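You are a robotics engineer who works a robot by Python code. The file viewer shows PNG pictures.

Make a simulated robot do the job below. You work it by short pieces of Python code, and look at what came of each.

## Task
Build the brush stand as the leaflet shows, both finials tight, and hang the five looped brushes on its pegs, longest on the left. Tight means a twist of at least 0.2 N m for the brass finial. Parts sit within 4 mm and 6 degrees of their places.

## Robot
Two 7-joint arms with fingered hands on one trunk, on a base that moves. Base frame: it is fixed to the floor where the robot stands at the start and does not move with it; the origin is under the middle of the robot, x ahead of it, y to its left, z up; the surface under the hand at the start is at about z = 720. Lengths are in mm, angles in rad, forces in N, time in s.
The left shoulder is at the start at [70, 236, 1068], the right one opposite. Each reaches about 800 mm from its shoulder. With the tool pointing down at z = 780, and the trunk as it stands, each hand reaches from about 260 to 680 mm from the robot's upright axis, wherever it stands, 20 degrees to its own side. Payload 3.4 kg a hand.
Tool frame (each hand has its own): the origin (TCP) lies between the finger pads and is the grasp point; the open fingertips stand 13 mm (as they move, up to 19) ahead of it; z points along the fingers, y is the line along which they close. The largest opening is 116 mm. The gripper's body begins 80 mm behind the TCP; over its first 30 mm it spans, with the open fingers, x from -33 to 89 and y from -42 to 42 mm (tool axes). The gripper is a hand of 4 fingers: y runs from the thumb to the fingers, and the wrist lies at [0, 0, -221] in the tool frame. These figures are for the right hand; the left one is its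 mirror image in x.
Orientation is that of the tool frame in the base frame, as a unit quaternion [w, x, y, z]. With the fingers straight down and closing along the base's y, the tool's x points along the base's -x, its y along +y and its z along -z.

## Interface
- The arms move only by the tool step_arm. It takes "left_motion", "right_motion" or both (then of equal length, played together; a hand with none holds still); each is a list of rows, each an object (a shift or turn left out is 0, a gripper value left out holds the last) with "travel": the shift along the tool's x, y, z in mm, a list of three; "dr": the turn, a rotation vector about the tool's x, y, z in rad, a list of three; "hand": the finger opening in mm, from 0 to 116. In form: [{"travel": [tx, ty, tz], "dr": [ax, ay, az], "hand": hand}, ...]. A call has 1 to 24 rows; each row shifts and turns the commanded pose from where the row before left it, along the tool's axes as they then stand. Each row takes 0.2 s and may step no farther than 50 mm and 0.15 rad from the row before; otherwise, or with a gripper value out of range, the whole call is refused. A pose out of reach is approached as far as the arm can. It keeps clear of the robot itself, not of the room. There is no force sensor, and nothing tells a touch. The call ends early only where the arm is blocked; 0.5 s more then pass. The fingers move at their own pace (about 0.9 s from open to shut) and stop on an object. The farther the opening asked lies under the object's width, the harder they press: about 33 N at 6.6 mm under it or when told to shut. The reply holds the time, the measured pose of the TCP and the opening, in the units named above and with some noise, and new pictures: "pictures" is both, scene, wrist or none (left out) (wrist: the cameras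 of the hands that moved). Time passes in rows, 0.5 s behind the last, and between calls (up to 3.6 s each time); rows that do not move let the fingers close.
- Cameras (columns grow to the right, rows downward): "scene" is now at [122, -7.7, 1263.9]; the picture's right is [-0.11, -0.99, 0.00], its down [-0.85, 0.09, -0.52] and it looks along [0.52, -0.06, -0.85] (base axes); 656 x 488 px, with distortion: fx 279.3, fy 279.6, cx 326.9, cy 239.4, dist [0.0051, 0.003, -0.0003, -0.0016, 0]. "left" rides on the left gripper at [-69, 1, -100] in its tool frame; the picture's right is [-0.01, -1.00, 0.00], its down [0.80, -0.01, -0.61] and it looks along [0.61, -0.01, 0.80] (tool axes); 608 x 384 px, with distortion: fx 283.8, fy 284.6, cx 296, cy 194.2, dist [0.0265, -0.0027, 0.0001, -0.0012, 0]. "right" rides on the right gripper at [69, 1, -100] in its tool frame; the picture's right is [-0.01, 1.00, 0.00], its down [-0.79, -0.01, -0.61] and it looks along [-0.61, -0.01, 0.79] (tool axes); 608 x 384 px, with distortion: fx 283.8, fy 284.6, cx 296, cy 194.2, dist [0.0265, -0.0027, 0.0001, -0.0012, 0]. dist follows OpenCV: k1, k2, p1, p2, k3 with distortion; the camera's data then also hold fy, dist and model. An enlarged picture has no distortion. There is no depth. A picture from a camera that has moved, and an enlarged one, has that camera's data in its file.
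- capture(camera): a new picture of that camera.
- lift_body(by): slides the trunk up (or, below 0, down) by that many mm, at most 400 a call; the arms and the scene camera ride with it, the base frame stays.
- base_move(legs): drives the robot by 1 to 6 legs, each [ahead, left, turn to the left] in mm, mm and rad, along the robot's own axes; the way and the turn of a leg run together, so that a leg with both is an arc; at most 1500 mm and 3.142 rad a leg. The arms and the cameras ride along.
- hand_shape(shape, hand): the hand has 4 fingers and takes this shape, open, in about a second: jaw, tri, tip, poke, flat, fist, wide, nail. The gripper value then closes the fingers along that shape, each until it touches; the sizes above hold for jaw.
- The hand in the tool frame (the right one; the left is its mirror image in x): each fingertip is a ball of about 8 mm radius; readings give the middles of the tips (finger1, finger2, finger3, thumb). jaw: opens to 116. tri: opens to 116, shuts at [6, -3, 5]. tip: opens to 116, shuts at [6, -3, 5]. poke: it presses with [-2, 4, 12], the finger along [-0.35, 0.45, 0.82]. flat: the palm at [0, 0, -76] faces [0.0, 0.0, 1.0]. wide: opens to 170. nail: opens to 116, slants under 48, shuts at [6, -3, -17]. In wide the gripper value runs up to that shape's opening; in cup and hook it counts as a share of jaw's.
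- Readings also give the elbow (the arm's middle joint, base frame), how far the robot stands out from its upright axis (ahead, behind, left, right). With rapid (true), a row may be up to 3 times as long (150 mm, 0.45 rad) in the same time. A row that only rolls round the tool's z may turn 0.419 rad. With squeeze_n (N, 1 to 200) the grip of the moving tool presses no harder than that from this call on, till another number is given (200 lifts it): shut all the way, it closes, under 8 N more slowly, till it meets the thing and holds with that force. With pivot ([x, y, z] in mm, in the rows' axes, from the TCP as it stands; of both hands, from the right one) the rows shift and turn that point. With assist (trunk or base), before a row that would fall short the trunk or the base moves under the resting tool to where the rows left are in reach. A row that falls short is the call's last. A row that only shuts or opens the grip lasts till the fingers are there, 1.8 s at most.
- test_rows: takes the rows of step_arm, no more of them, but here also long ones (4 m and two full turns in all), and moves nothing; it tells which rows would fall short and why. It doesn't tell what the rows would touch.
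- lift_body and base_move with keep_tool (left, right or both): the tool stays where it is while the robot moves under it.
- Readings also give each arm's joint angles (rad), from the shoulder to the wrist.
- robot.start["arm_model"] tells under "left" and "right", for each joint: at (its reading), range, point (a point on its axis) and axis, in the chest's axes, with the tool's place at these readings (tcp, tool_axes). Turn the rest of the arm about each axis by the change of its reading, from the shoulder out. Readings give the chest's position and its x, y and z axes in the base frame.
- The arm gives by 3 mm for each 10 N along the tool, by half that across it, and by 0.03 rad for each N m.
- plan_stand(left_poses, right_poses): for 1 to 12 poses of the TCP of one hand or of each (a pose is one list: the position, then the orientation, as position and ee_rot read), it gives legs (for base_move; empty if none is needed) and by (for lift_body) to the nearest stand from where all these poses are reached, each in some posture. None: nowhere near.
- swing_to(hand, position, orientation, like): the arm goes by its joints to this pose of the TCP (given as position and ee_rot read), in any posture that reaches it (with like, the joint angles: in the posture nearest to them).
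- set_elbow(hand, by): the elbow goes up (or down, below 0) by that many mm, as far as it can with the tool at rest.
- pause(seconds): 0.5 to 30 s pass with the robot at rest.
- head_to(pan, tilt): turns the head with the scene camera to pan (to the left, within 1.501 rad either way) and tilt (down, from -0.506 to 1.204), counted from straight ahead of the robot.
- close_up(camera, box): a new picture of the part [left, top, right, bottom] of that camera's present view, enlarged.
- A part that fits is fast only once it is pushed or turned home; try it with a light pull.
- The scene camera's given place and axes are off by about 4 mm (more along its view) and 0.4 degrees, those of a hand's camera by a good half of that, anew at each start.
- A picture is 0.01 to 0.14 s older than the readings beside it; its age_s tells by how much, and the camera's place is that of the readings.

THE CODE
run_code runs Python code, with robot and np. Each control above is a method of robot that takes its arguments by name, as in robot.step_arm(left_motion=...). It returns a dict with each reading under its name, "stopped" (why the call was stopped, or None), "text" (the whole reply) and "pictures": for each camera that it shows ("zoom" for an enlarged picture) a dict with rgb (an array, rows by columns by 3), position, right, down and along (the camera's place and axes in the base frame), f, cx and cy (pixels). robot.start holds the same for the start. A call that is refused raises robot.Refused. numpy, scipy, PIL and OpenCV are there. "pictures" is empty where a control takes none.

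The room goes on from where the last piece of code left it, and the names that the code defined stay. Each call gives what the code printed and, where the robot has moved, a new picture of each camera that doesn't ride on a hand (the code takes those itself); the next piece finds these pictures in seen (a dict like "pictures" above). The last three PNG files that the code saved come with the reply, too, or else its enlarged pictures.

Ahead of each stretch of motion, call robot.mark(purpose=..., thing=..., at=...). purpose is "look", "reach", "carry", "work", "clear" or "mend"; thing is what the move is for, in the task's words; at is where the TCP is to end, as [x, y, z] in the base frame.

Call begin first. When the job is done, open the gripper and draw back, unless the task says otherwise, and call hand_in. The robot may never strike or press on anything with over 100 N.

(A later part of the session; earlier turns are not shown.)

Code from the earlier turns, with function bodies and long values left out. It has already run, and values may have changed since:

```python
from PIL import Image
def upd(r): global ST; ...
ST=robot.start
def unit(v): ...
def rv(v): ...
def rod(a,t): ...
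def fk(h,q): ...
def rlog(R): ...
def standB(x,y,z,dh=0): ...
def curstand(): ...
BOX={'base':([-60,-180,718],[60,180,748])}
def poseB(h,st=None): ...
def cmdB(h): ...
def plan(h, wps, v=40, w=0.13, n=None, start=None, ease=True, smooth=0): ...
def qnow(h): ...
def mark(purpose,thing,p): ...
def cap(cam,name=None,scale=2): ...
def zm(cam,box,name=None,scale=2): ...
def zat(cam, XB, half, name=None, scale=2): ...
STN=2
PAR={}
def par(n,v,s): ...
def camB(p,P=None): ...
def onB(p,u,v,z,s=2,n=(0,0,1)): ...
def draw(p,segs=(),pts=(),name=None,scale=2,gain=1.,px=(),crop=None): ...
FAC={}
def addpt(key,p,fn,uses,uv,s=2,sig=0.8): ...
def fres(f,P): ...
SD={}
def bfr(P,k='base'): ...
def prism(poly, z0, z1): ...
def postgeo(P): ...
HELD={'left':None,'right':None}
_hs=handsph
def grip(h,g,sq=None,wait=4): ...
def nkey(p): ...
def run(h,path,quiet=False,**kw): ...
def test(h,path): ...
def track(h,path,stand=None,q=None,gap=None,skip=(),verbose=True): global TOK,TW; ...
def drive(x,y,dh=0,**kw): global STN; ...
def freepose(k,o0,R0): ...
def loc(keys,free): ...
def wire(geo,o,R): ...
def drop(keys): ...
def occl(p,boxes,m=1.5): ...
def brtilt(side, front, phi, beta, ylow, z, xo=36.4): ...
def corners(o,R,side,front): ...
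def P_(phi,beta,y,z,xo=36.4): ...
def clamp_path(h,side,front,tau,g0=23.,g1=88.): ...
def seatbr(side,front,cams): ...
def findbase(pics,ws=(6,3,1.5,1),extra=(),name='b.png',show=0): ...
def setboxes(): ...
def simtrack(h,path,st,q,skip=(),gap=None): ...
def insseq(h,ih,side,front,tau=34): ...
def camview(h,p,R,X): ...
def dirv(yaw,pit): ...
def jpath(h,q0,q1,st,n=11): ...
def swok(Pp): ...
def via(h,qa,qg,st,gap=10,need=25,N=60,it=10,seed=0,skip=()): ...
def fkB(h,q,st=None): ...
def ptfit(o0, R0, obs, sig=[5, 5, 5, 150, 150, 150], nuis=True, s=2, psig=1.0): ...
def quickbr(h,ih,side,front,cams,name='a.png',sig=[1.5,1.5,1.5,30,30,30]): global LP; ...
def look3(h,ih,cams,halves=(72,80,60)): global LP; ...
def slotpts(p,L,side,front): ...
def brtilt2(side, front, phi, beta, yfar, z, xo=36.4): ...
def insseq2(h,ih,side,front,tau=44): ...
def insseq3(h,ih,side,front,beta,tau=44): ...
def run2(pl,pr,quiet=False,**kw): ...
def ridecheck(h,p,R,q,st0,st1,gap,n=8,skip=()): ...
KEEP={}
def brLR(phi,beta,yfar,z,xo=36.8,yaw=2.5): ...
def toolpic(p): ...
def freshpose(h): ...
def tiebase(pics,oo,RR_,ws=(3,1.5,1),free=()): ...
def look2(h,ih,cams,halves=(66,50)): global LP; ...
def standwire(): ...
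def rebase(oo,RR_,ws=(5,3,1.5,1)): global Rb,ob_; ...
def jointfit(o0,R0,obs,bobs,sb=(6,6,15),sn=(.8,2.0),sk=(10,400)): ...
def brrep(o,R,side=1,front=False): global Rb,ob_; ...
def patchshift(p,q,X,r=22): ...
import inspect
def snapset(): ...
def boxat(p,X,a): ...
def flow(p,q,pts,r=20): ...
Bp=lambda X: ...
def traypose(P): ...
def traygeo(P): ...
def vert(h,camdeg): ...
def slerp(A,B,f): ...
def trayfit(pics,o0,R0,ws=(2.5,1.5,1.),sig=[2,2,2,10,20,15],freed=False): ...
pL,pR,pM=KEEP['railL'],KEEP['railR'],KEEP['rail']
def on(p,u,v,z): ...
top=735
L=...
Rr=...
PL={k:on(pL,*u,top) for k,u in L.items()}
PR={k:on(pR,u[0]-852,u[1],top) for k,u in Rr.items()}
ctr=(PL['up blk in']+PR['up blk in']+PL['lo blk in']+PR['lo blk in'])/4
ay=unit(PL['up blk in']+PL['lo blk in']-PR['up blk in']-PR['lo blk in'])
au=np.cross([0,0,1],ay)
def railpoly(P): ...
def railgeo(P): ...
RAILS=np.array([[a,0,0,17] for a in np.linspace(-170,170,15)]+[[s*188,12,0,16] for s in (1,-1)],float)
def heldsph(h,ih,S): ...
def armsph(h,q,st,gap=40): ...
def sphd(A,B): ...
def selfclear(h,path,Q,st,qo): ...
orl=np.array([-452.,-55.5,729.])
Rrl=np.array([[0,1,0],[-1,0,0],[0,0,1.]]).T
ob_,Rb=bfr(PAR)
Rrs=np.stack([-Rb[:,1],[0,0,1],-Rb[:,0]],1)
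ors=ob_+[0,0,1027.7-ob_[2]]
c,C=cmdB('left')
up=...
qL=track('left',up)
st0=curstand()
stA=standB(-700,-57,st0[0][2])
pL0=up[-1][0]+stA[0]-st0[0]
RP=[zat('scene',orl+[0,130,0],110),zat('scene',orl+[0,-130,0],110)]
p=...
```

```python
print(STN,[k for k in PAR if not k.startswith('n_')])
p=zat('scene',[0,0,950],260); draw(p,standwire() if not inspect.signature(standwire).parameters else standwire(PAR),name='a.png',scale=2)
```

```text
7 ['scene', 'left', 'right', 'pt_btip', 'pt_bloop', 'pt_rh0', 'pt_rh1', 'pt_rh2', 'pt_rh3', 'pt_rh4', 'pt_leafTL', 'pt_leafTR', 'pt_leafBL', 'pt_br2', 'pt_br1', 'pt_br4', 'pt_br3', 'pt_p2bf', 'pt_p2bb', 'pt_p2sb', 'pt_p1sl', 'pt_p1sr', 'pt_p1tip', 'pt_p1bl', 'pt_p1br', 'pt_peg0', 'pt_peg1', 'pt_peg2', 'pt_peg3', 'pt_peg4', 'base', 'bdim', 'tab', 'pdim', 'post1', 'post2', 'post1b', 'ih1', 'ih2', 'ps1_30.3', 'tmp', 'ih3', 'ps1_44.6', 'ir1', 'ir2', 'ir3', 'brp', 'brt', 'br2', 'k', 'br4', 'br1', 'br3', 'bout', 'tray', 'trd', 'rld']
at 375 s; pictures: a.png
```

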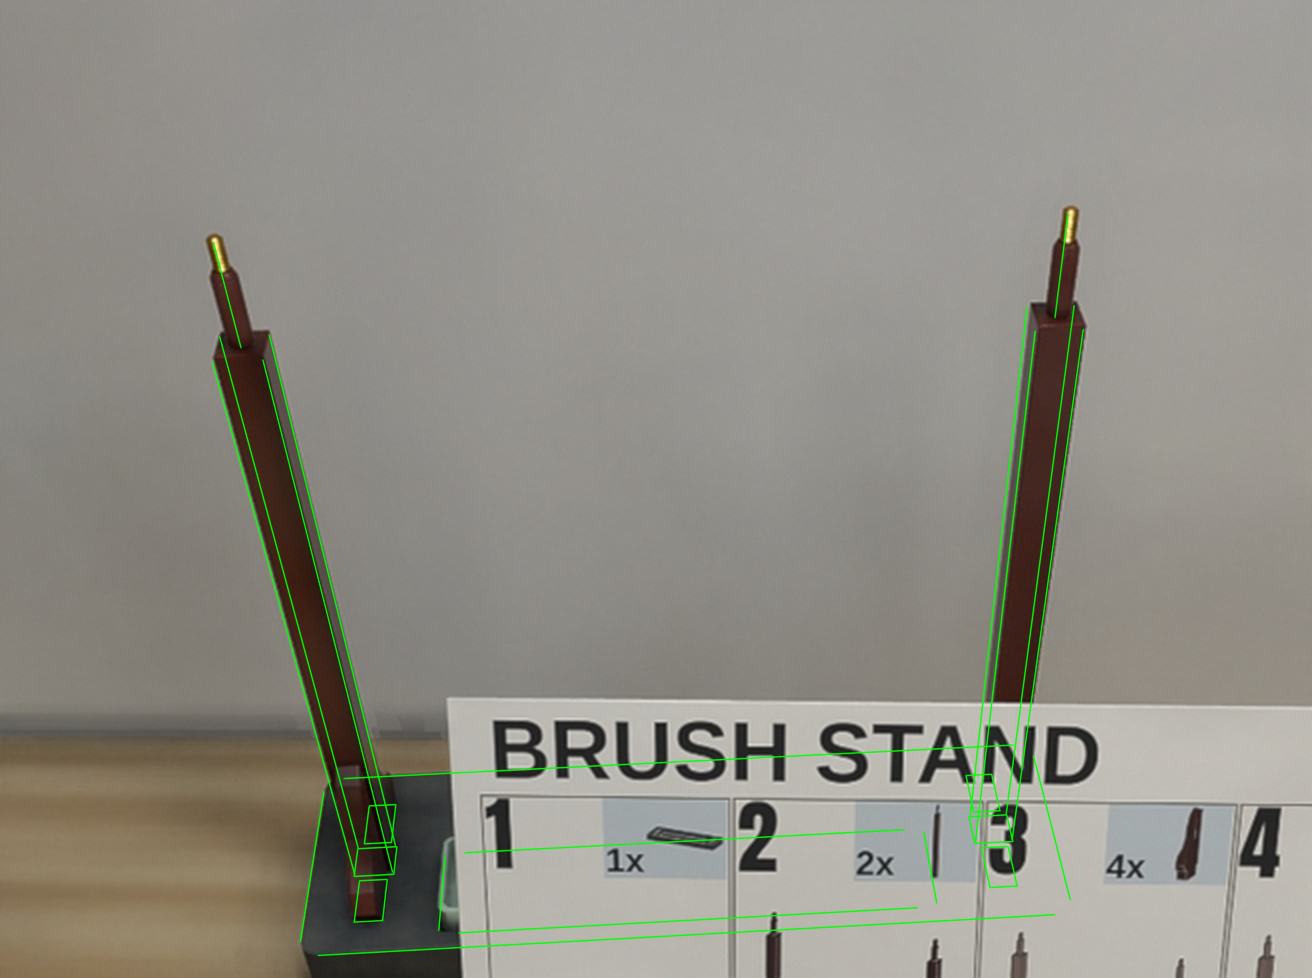

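```python
par('rail',[-456,-56.5,-25],[8,8,40])
def railpose(P):
    t=P['rail']; return np.array([t[0],t[1],719+P['rld'][1]]),rod(np.array([0,0,1.]),t[2]/1000)@Rrl
def railpts(P,L):
    o,R=railpose(P); h,t,d,s=P['rld']; return np.array([o+R@np.array(f(h,t,d,s),float) for f in L])
La=[lambda h,t,d,s:(d+15.1,-h,t),lambda h,t,d,s:(d-15.1,-h,t),lambda h,t,d,s:(d+15.1,h,t),lambda h,t,d,s:(d-15.1,h,t),lambda h,t,d,s:(d+15.1,h,-t),lambda h,t,d,s:(d-15.1,h,-t),lambda h,t,d,s:(2*s,0,t),lambda h,t,d,s:(s,0,t),lambda h,t,d,s:(d,h,0)]
Ua=[(452,386),(634,392),(416,570),(600,577),(443,597),(618,603),(853,489),(1144,498),(519,588)]
Lb=[lambda h,t,d,s:(-d-15.1,-h,t),lambda h,t,d,s:(-d+15.1,-h,t),lambda h,t,d,s:(-d-15.1,h,t),lambda h,t,d,s:(-d+15.1,h,t),lambda h,t,d,s:(-d-15.1,h,-t),lambda h,t,d,s:(-d+15.1,h,-t),lambda h,t,d,s:(-2*s,0,t),lambda h,t,d,s:(-s,0,t),lambda h,t,d,s:(-d,h,0)]
Ub=[(880,436),(699,431),(911,623),(725,618),(882,650),(705,643),(473,516),(181,507),(803,635)]
addpt('ra',RP[0],lambda P:railpts(P,La),['rail','rld'],Ua); addpt('rb',RP[1],lambda P:railpts(P,Lb),['rail','rld'],Ub); loc(['ra','rb'],['rail','rld'])
print(PAR['rail'],PAR['rld'],SD['rld'],[np.abs(fres(FAC[k],PAR)*FAC[k]['sig']).mean().round(1) for k in ('ra','rb')]); drop(['ra','rb'])
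orl,Rr0=railpose(PAR)
Image.fromarray(np.hstack([draw(p,wire(railgeo(PAR),orl,Rr0),scale=1,gain=1.3) for p in RP])).save('a.png')
PT=[zat('scene',ob_+Rb@[0,150*s,285],30) for s in (1,-1)]
Image.fromarray(np.hstack([draw(p,standwire(),scale=2,gain=1.4,crop=[330,150,980,850]) for p in PT])).save('b.png')
FP=[zat('scene',x,40) for x in ([-385,0,735],[-400,-360,735])]
Image.fromarray(np.hstack([draw(p,scale=2,gain=1.3,crop=[330,150,980,850]) for p in FP])).save('c.png')
```

```text
[-456.   -56.3  -21.6] [ 13.7   9.9 150.5  48.1] [0.1 0.3 0.1 0.1] [np.float64(0.4), np.float64(0.4)]
at 375 s; pictures: a.png, b.png, c.png
```

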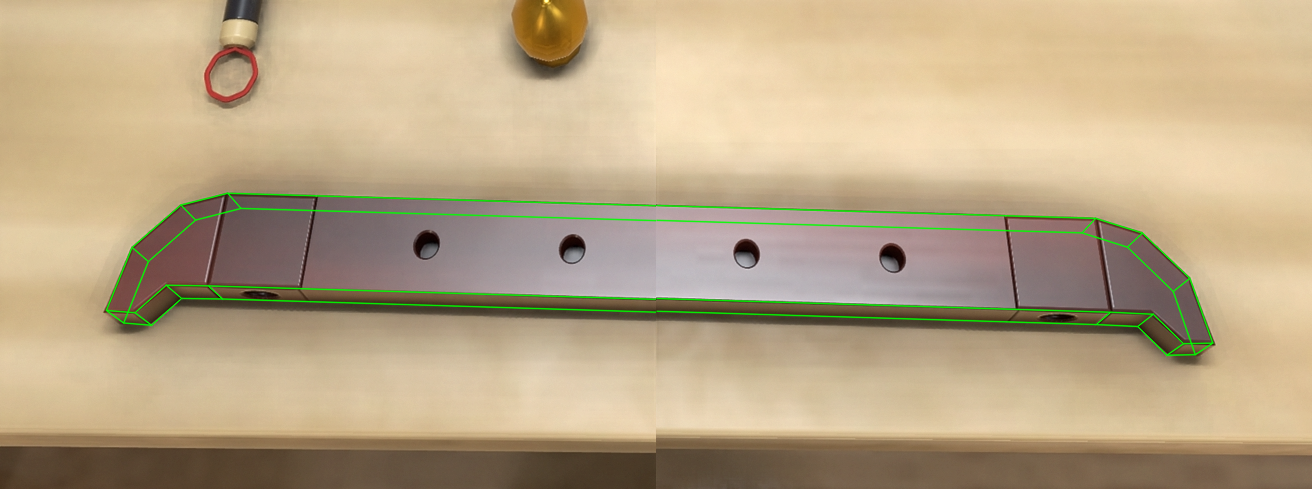

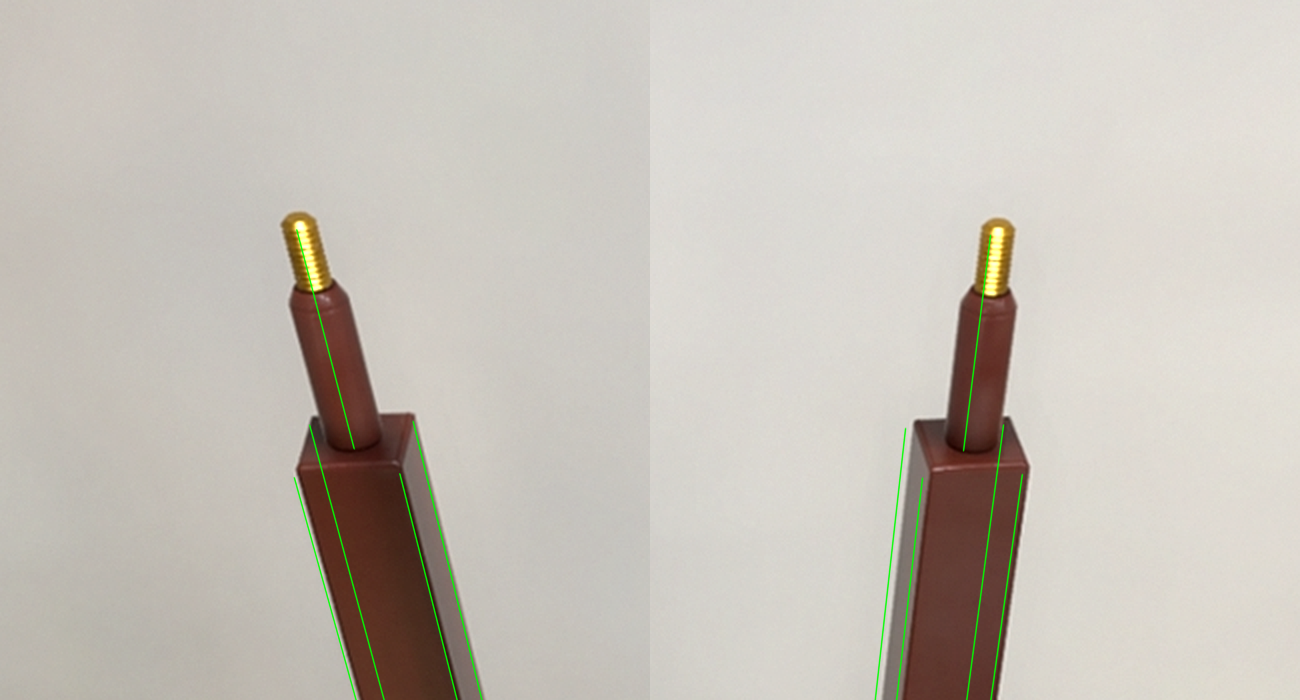

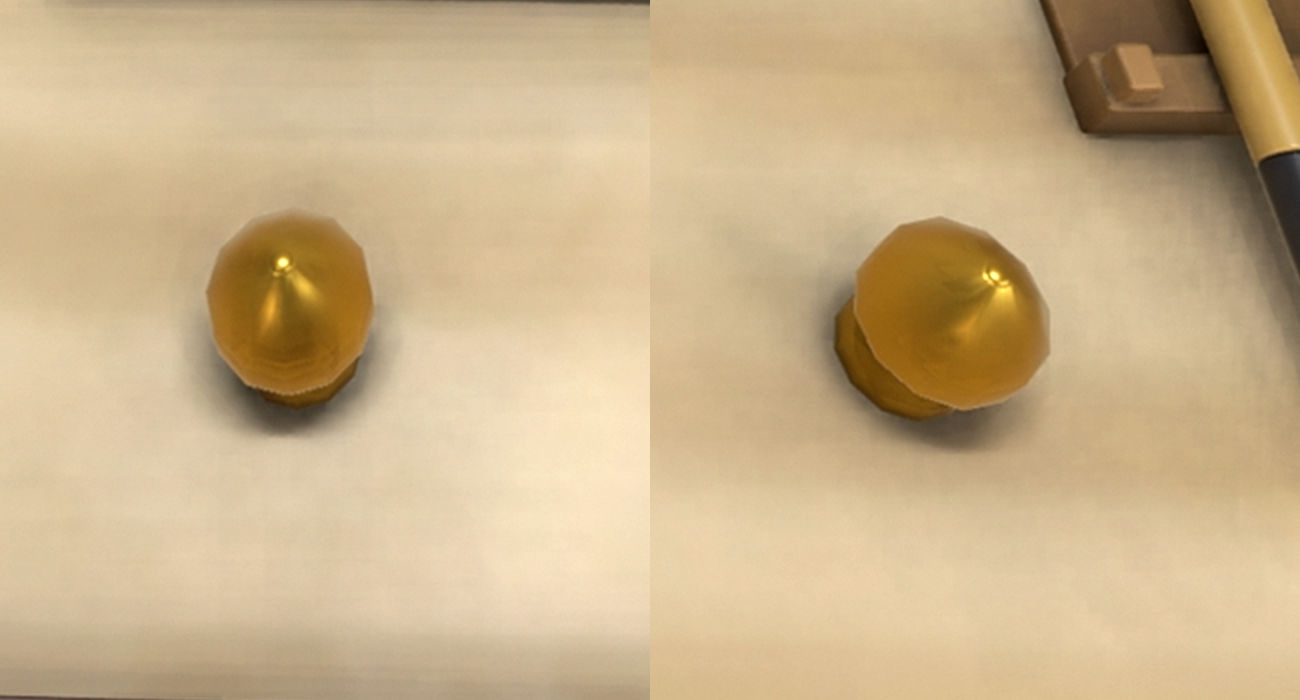

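```python
BOX['finL']=(np.array([-401,-16,719.]),np.array([-369,16,760.])); BOX['finR']=(np.array([-416,-376,719.]),np.array([-384,-344,760.]))
Tp=vert('left',90+np.degrees(PAR['rail'][2]/1000)); tp=np.r_[orl[:2],735.5]
pth=plan('left',[(tp+[15,45,150],Tp,50.),(tp+[0,0,60],Tp,50.),(tp+[0,0,32],Tp,50.)],v=40,smooth=2); track('left',pth); assert TOK and TW>15 and test('left',pth)
run('left',pth)
p=zat('left',orl,200); draw(p,wire(railgeo(PAR),orl,Rr0),name='a.png',scale=2)
p=zat('scene',orl,120); draw(p,wire(railgeo(PAR),orl,Rr0),name='b.png',scale=1.5)
```

```text
track 12 rows; ik fails [] end q [1.52, 0.25, -1.96, 2.16, 1.29, -1.27, -1.2] {'table': (36, 'hand', 11), 'finL': (23, 'hand', 11)}
every row is in reach
left t 378.3 at [-456.3  -58.9  769.2] err [-0.3 -2.7  1.7] rot err mrad [ 4.1 -1.7 -2.9] gap 50.3 q [1.5, 0.24, -1.95, 2.17, 1.28, -1.29, -1.2] elb [-371.  222. 1085.] chest z 1112.9
at 378 s; pictures: scene, a.png, b.png
```

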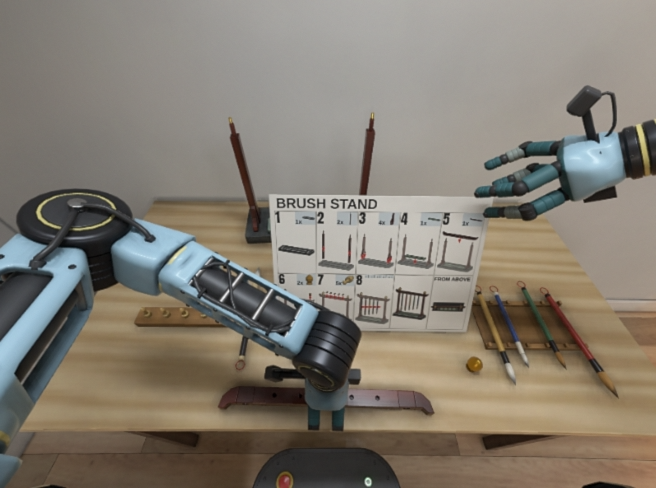

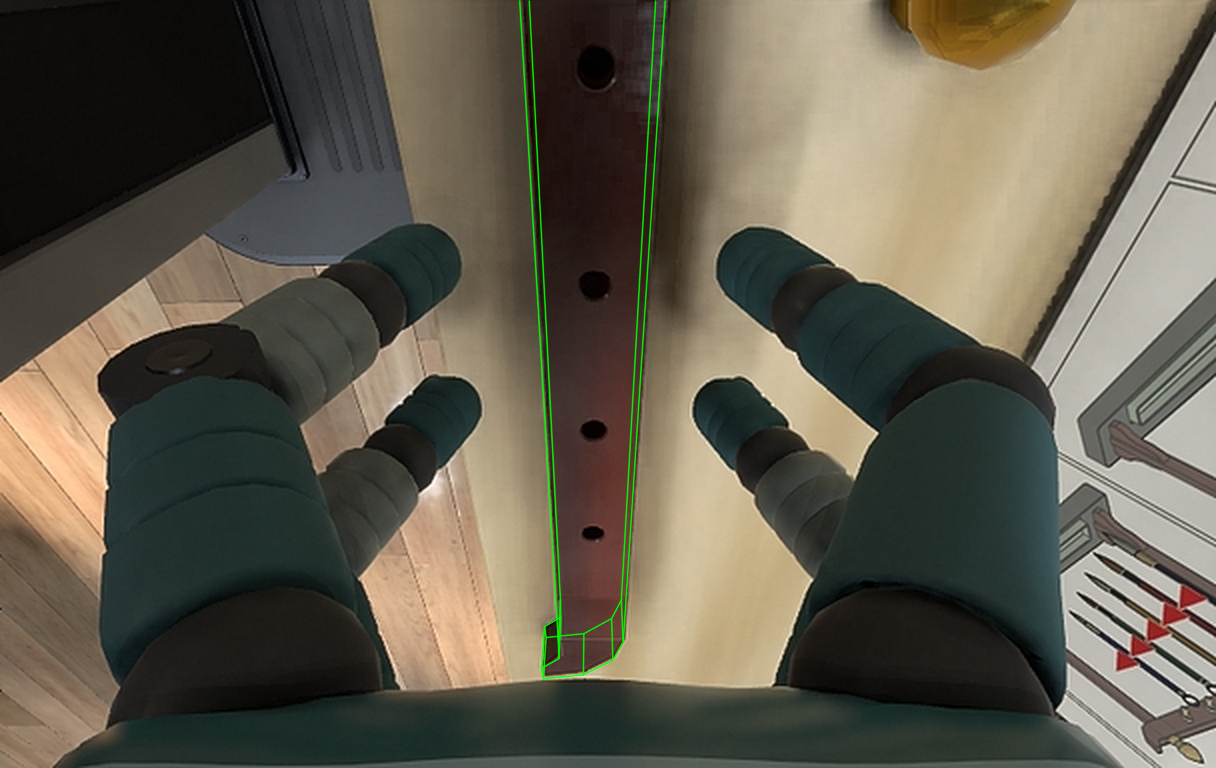

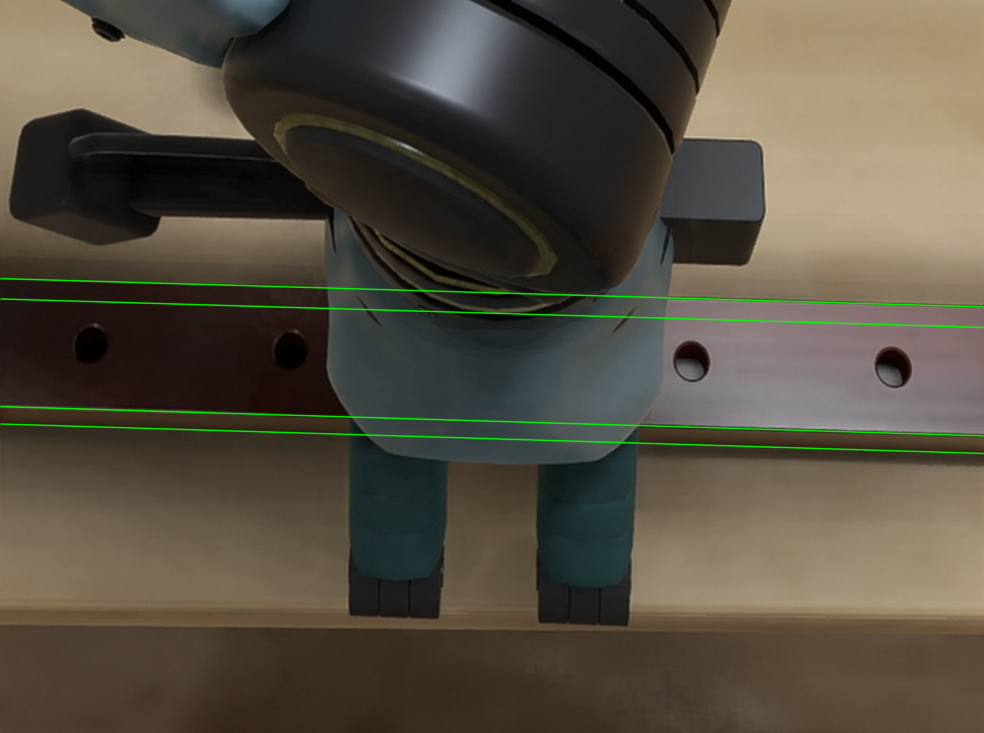

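```python
tq=tp+[.5,2,-1.3]
run('left',[[tq+[0,0,z],Tp,g] for z,g in ((24,48.),(14,44.),(6,42.),(1.5,42.),(0,42.),(0,34.))],squeeze_n=26)
grip('left',12,26,wait=4)
t,T=poseB('left'); IR=(T.T@(orl-t),T.T@Rr0); IR[0][1]=0; print(IR[0],rlog(IR[1]@np.round(IR[1]).T))
heldsph('left',IR,RAILS); mark('carry','rail',ors)
c,C=cmdB('left'); run('left',[[c+[0,0,z],C,12.] for z in (4,12,26,44)])
t,T=poseB('left'); oo=t+T@IR[0]; RR_=T@IR[1]
p=zat('left',oo,200); draw(p,wire(railgeo(PAR),oo,RR_),name='a.png',scale=2,gain=1.4)
p=zat('scene',oo,215); draw(p,wire(railgeo(PAR),oo,RR_),name='b.png',scale=2,gain=1.3)
```

```text
left t 380.6 at [-455.5  -56.1  736.6] err [-0.  -1.8  2.4] rot err mrad [ 1.1 -4.3 -1.4] gap 34.4 q [1.44, 0.23, -2.02, 2.11, 1.2, -1.24, -1.2] elb [-374.  216. 1067.] chest z 1116.0
left t 382.2 at [-455.5  -56.2  736.1] err [-0.  -1.9  1.9] rot err mrad [ 1.3 -1.5 -2.9] gap 23.6 q [1.44, 0.23, -2.02, 2.11, 1.2, -1.24, -1.2] elb [-373.  217. 1068.] chest z 1116.0
  tips [[-19.1, 18.7, 4.2], [19.4, 19.1, 4.5], [19.3, -18.7, 3.7], [-18.1, -18.2, 4.1]]
[0.1 0.  7.2] [-0.  0. -0.]
left t 383.5 at [-456.3  -55.8  778.4] err [-0.8 -1.5  0.2] rot err mrad [ 1.1 -4.3 -2.9] gap 23.6 q [1.52, 0.26, -1.94, 2.19, 1.3, -1.3, -1.19] elb [-373.  226. 1089.] chest z 1116.0
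at 383 s; pictures: scene, a.png, b.png
```

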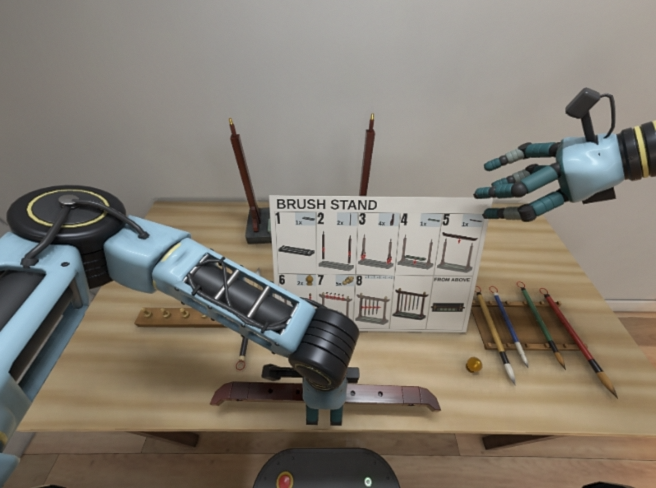

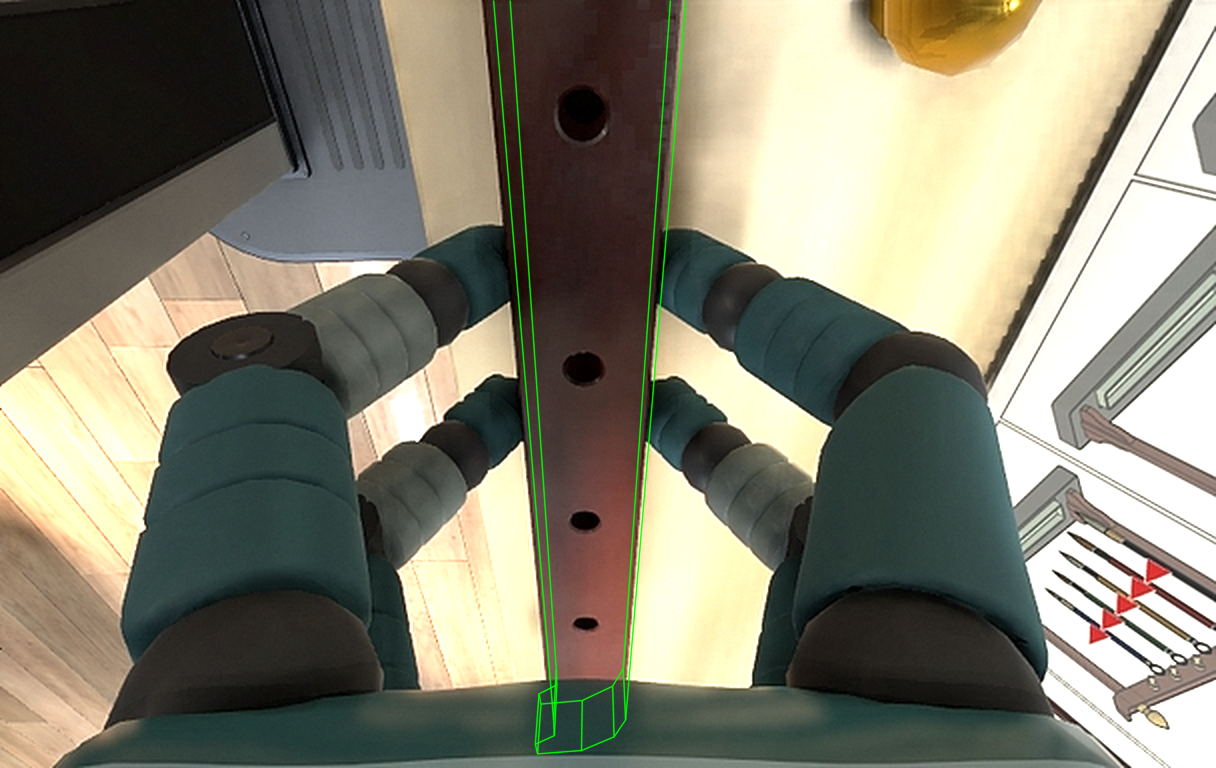

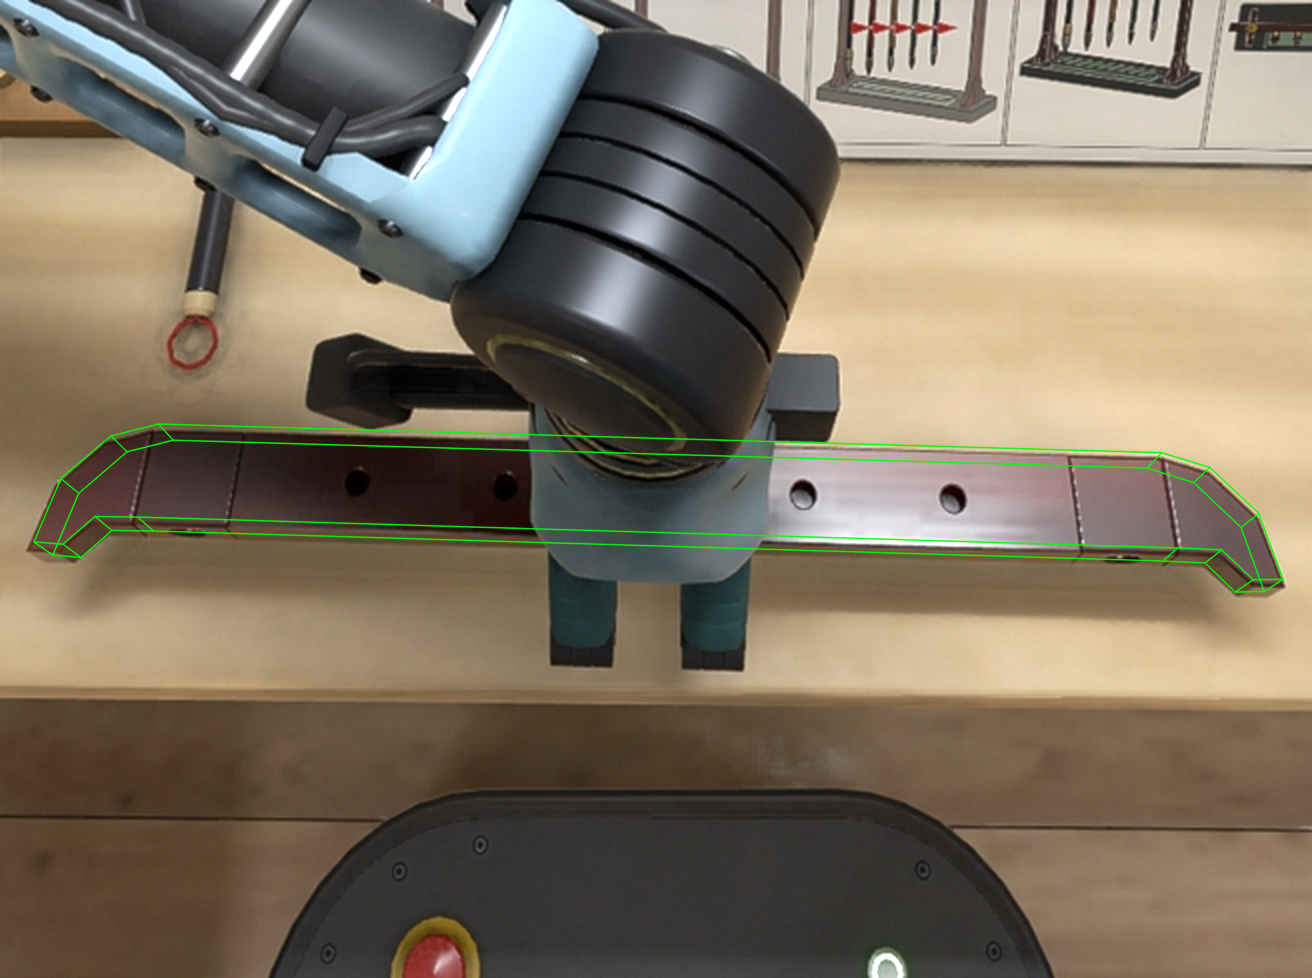

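```python
IR=(np.array([0.,1.,6.0])*[1,np.sign((T.T@[-1,0,0])[1]),1],IR[1]); heldsph('left',IR,RAILS)
ors=ob_+[0,0,1028.-ob_[2]]; Ts=Rrs@IR[1].T; ts=ors-Ts@IR[0]; c,C=cmdB('left'); y0=PAR['rail'][2]/1000; y1=PAR['base'][3]/1000
def Rf(pit,roll): f=1-pit/90; return rv([0,0,y1*f+y0*(1-f)])@rv([0,-np.radians(90-pit),0])@vert('left',90)@rv([0,0,-np.radians(roll)])
print(rlog(Rf(0,180).T@Ts).round(3),rlog(Rf(90,0).T@C).round(3))
W=[(c+[3,5,70],C,12.),(np.array([-400,-20,960.]),Rf(80,15),12.),(np.array([-310,10,1090.]),Rf(60,60),12.),(np.array([-220,15,1135.]),Rf(35,120),12.),(np.array([-120,5,1125.]),Rf(12,165),12.),(ts+[-30,0,70],Rf(0,180),12.),(ts+[0,0,52],Ts,12.)]
b=plan('left',W,v=36,w=.125,smooth=2); r2=simtrack('left',b,curstand(),qnow('left'),skip=('table',)); print(r2[:3],r2[3][-1].round(2),len(b),selfclear('left',b,r2[3],curstand(),qnow('right')))
assert r2[0] and min(v[0] for v in r2[2].values())>5 and test('left',b)
run('left',b)
t,T=poseB('left'); oo=t+T@IR[0]; RR_=T@IR[1]
p=zat('left',oo,200); draw(p,wire(railgeo(PAR),oo,RR_)+standwire(),name='a.png',scale=2,gain=1.4)
p=zat('scene',oo,215); draw(p,wire(railgeo(PAR),oo,RR_)+standwire(),name='b.png',scale=2,gain=1.3)
```

```text
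[ 0. -0.  0.] [ 0.  0. -0.]
(True, np.float64(0.2), {'postL': (9, 'held', 33), 'postR': (9, 'held', 33)}) [ 1.6  0.3 -1.7  1.5  0.  -1.2  1.7] 34 {'trunk': 66, 'own': 132, 'other': 86, 'hand-other': 186}
every row is in reach
left t 391.4 at [  -0.    -4.1 1079.6] err [ 1.  -0.5  0.6] rot err mrad [ 2.2 -2.8  0.8] gap 23.6 q [1.64, 0.32, -1.74, 1.48, 0.02, -1.23, 1.72] elb [-374.  240. 1121.] chest z 1110.1
at 391 s; pictures: scene, a.png, b.png
```

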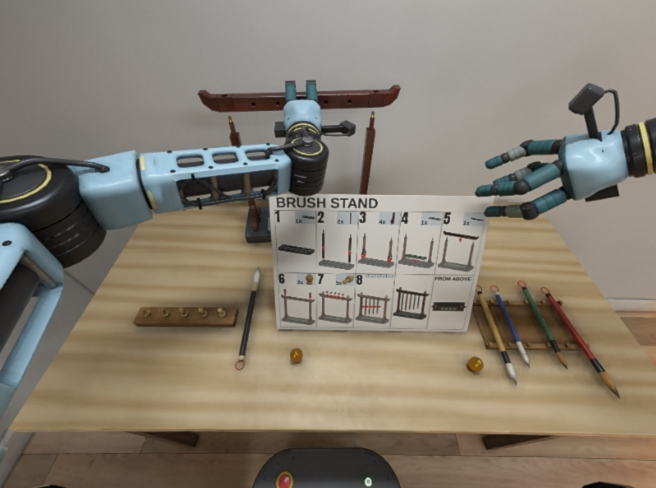

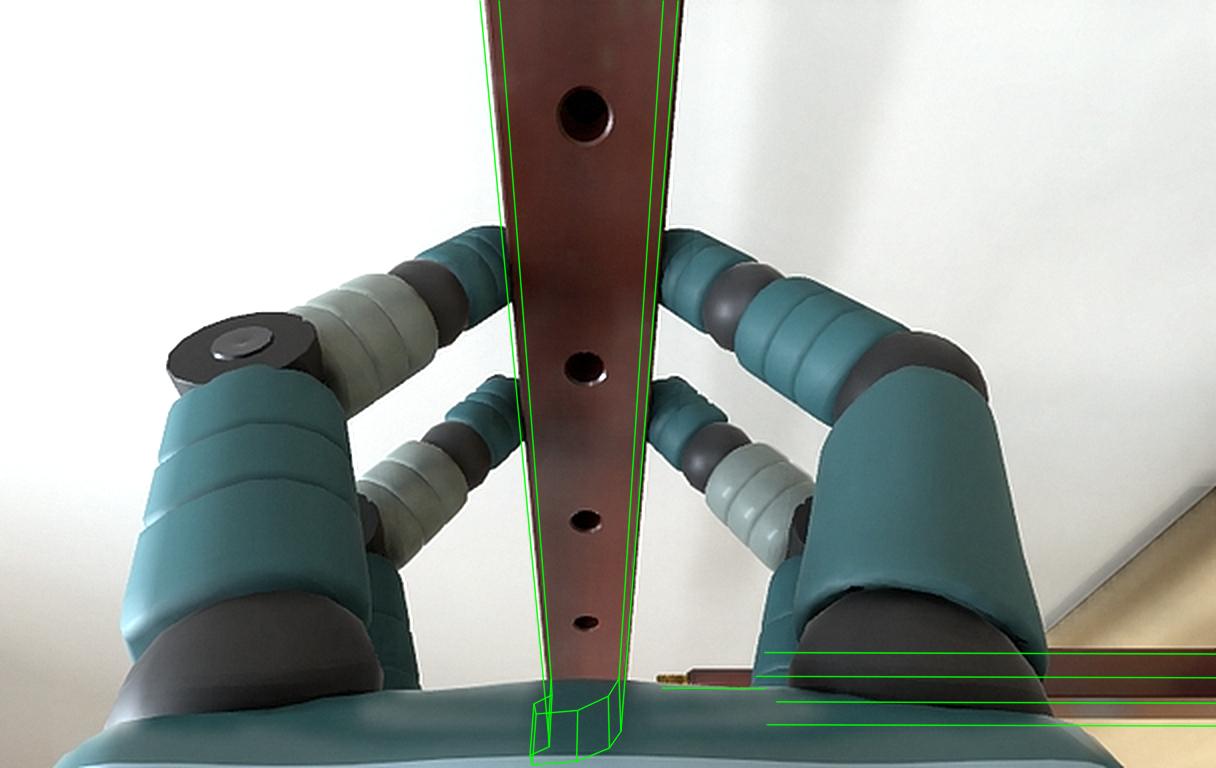

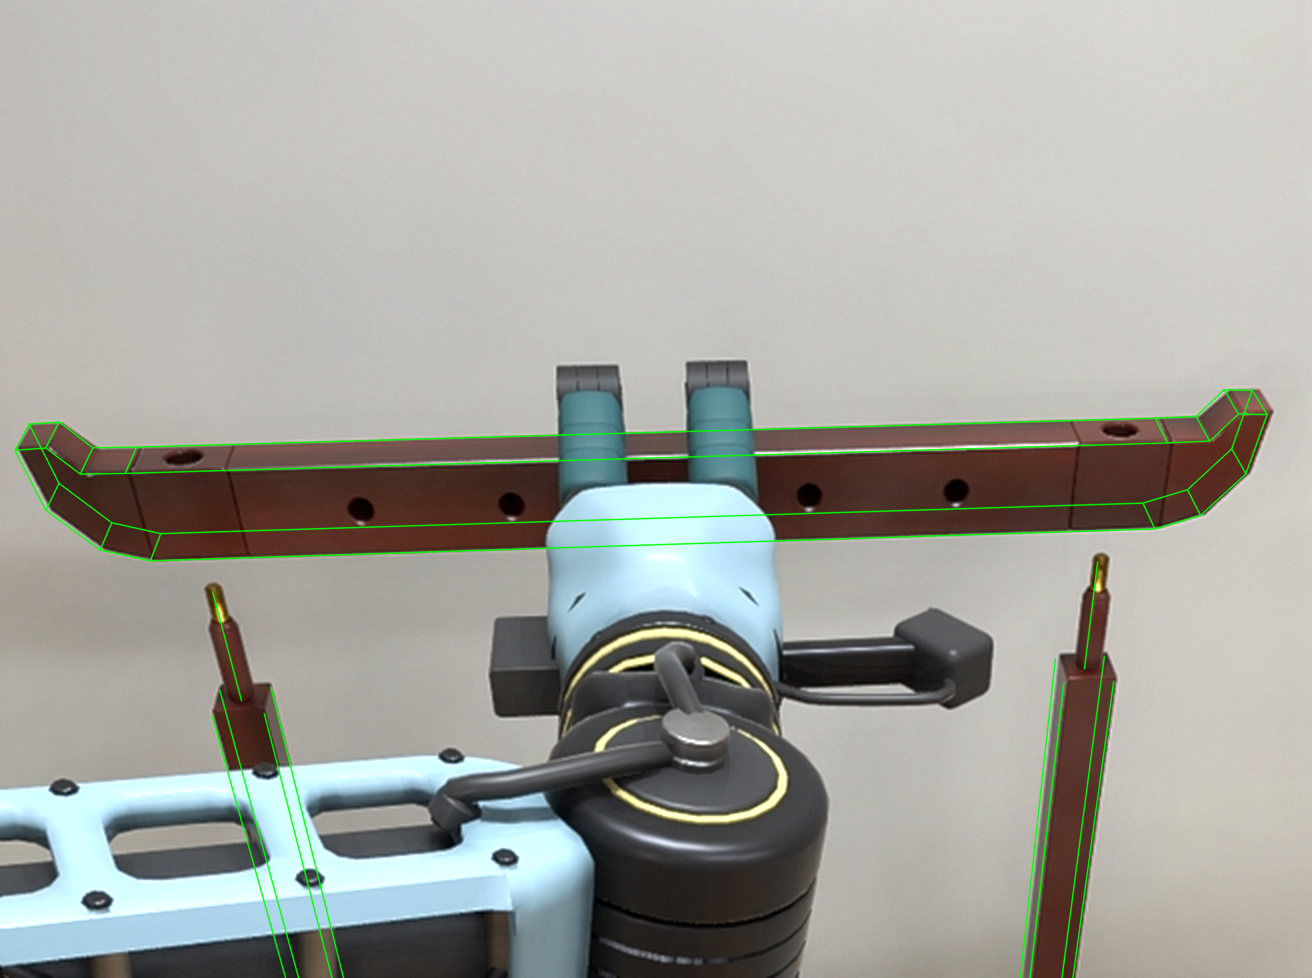

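```python
ZP=[zat('scene',ob_+Rb@[0,150*s,305],50) for s in (1,-1)]+[zm('left',[270,290,420,384])]
for p,n in zip(ZP,'abc'): draw(p,name=n+'.png',scale=2,gain=1.5)
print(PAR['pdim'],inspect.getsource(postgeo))
```

```text
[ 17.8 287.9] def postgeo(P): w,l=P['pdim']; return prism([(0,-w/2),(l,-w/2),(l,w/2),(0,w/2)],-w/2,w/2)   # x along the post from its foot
at 391 s; pictures: a.png, b.png, c.png
```

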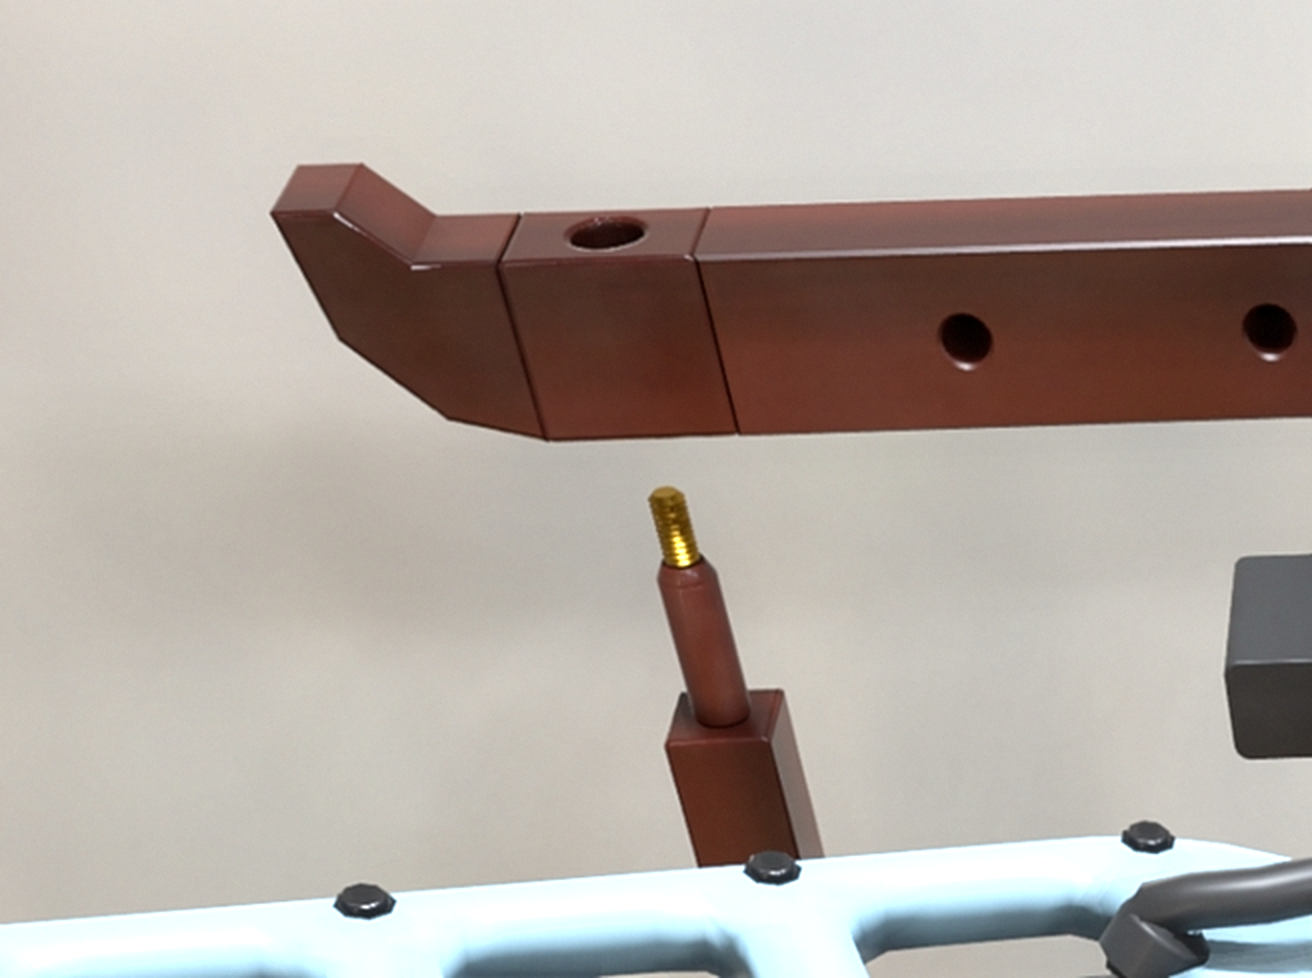

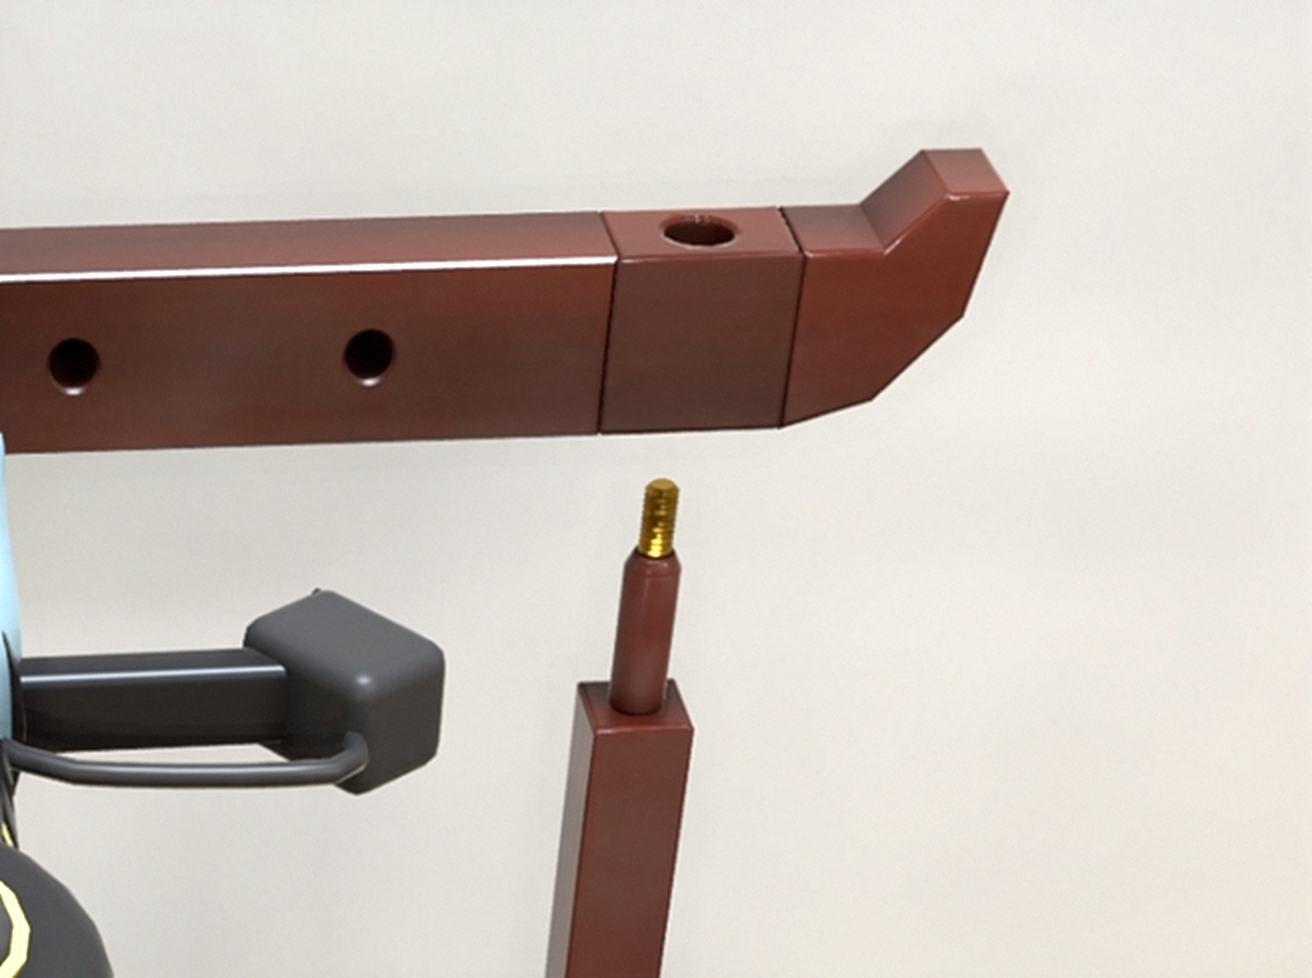

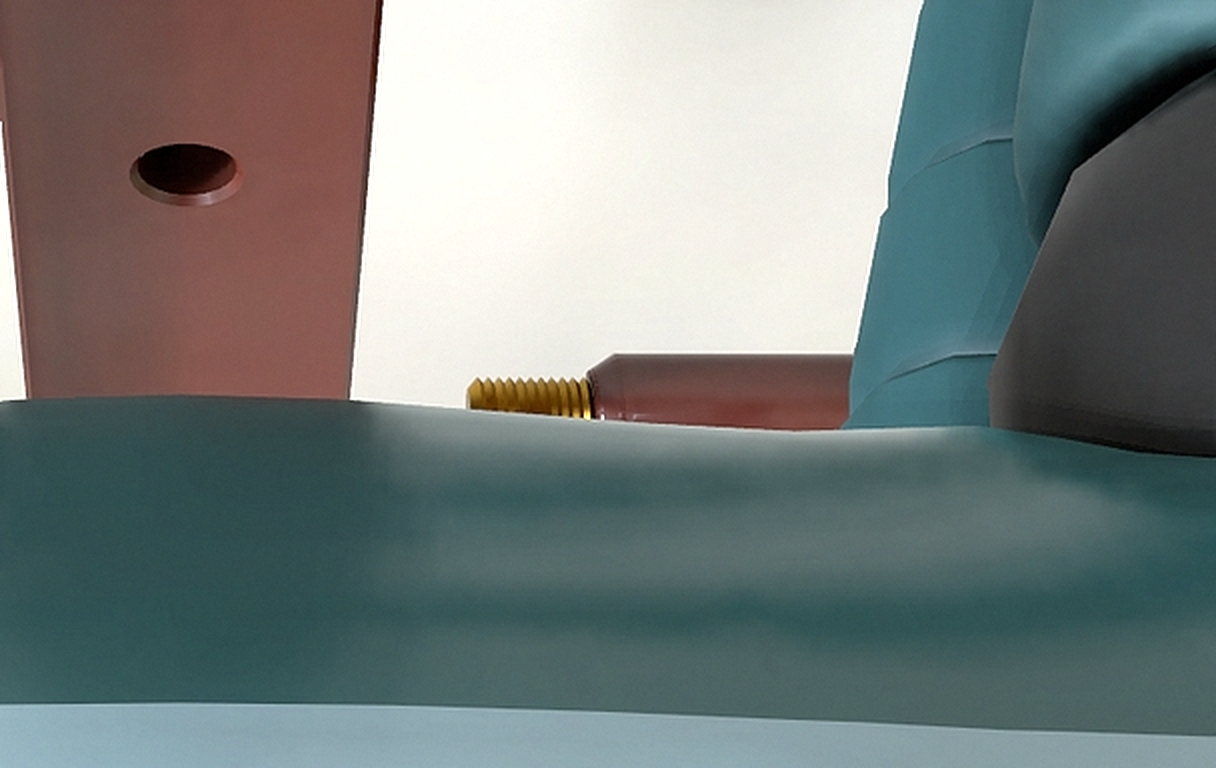

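```python
LF_=zat('left',oo,200); h_,t_,d_,s_=PAR['rld']
par('pt',np.r_[(ob_+Rb@[0,150.2,0])[:2],(ob_+Rb@[0,-150.2,0])[:2],1014.3,39.5],[3,3,3,3,1.5,1.5])
def postpts(P,side,L):
    v=P['pt']; c=np.r_[v[:2] if side>0 else v[2:4],v[4]]; return np.array([c+Rb@[a*8.9,b*8.9,0] if a else c+[0,0,v[5]] for a,b in L])
def railfit(o0,R0,obs,pobs,sig=[1.5,1.5,1.5,5,25,5],free=()):
    par('k',np.zeros(6),sig); pf=freepose('k',o0,R0); keys=[]
    for i,(p,L) in enumerate(obs):
        X=np.array([l[0] for l in L],float); addpt('m%d'%i,p,(lambda P,X=X:pf(P)[0]+X@pf(P)[1].T),['k'],[l[1] for l in L],sig=.7); keys.append('m%d'%i)
    for i,(p,sd,L) in enumerate(pobs):
        addpt('n%d'%i,p,(lambda P,sd=sd,L=L:postpts(P,sd,[l[0] for l in L])),['pt'],[l[1] for l in L],sig=.7); keys.append('n%d'%i)
    nk=list({nkey(p) for p,_ in obs}); loc(keys,['k','pt']+nk); print(' px res',[np.abs(fres(FAC[k],PAR)*FAC[k]['sig']).mean().round(1) for k in keys],'k',PAR['k'],SD['k'],'\n pt',PAR['pt'],SD['pt'],[PAR[k] for k in nk]); drop(keys); return pf(PAR)
A=[((-165.6,h_,t_),(499,267)),((-165.6,h_,-t_),(522,213)),((-135.4,h_,t_),(695,260)),((-135.4,h_,-t_),(709,208)),((-165.6,-h_,t_),(548,441)),((-135.4,-h_,t_),(738,434)),((-d_,h_,0),(607,234)),((-2*s_,0,t_),(966,340)),((-s_,0,t_),(1270,330))]
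B=[((135.4,h_,t_),(616,262)),((135.4,h_,-t_),(600,211)),((165.6,h_,t_),(802,255)),((165.6,h_,-t_),(781,207)),((135.4,-h_,t_),(599,435)),((165.6,-h_,t_),(781,428)),((d_,h_,0),(700,232)),((2*s_,0,t_),(369,355)),((s_,0,t_),(73,365))]
Cc=[((-2*s_,0,t_),(187,175))]; Dd=[((s_,0,t_),(585,115)),((0,0,t_),(586,369)),((-s_,0,t_),(586,521)),((-2*s_,0,t_),(586,623))]
pA=[((0,0),(666,493)),((-1,1),(666,745)),((-1,-1),(772,740)),((1,-1),(782,690)),((1,1),(682,693))]
pB=[((0,0),(661,485)),((-1,1),(594,732)),((-1,-1),(694,728)),((1,-1),(676,680)),((1,1),(578,683))]
o1,R1=railfit(oo,RR_,[(ZP[0],A),(ZP[1],B),(ZP[2],Cc),(LF_,Dd)],[(ZP[0],1,pA),(ZP[1],-1,pB),(ZP[2],1,[((0,0),(467,414))])])
def railoff(o,R):
    v=PAR['pt']
    for nm,a,c in (('L',-d_,v[:2]),('R',d_,v[2:4])): X=o+R@[a,-h_,0]; print(' ',nm,'hole - post',(X[:2]-c).round(1),'bottom over shoulder',(X[2]-v[4]).round(1))
    print('  roll about rail axis (top toward wall) deg',np.degrees(np.arcsin(R[:,1]@Rb[:,0])).round(1),' post spacing',np.linalg.norm(v[:2]-v[2:4]).round(1))
railoff(o1,R1); print([(ob_+Rb@[0,150.2*s,0]).round(1) for s in (1,-1)])
```

```text
px res [np.float64(0.5), np.float64(0.5), np.float64(0.3), np.float64(0.2), np.float64(0.4), np.float64(0.3), np.float64(0.4)] k [ 1.  -0.5 -0.7 -2.4  3.6 -6.3] [0.4 0.5 0.4 1.4 7.1 2.4] 
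 pt [  -6.   146.8   17.1 -153.  1014.    39.6] [0.5 0.5 0.9 0.5 0.5 0.2] [array([-0.1,  0. ,  0.2, -0.2, -1.4,  0.6]), array([-0.3,  0.1, -0.2, -0.7,  0.5, -0.6])]
  L hole - post [ 1.6 -0.8] bottom over shoulder 52.2
  R hole - post [ 1.2 -1.2] bottom over shoulder 52.2
  roll about rail axis (top toward wall) deg 0.0  post spacing 300.7
[array([ -7.2, 146.6, 749.1]), array([  17.2, -152.8,  749.1])]
at 391 s; pictures: 1006_zoom.png
```

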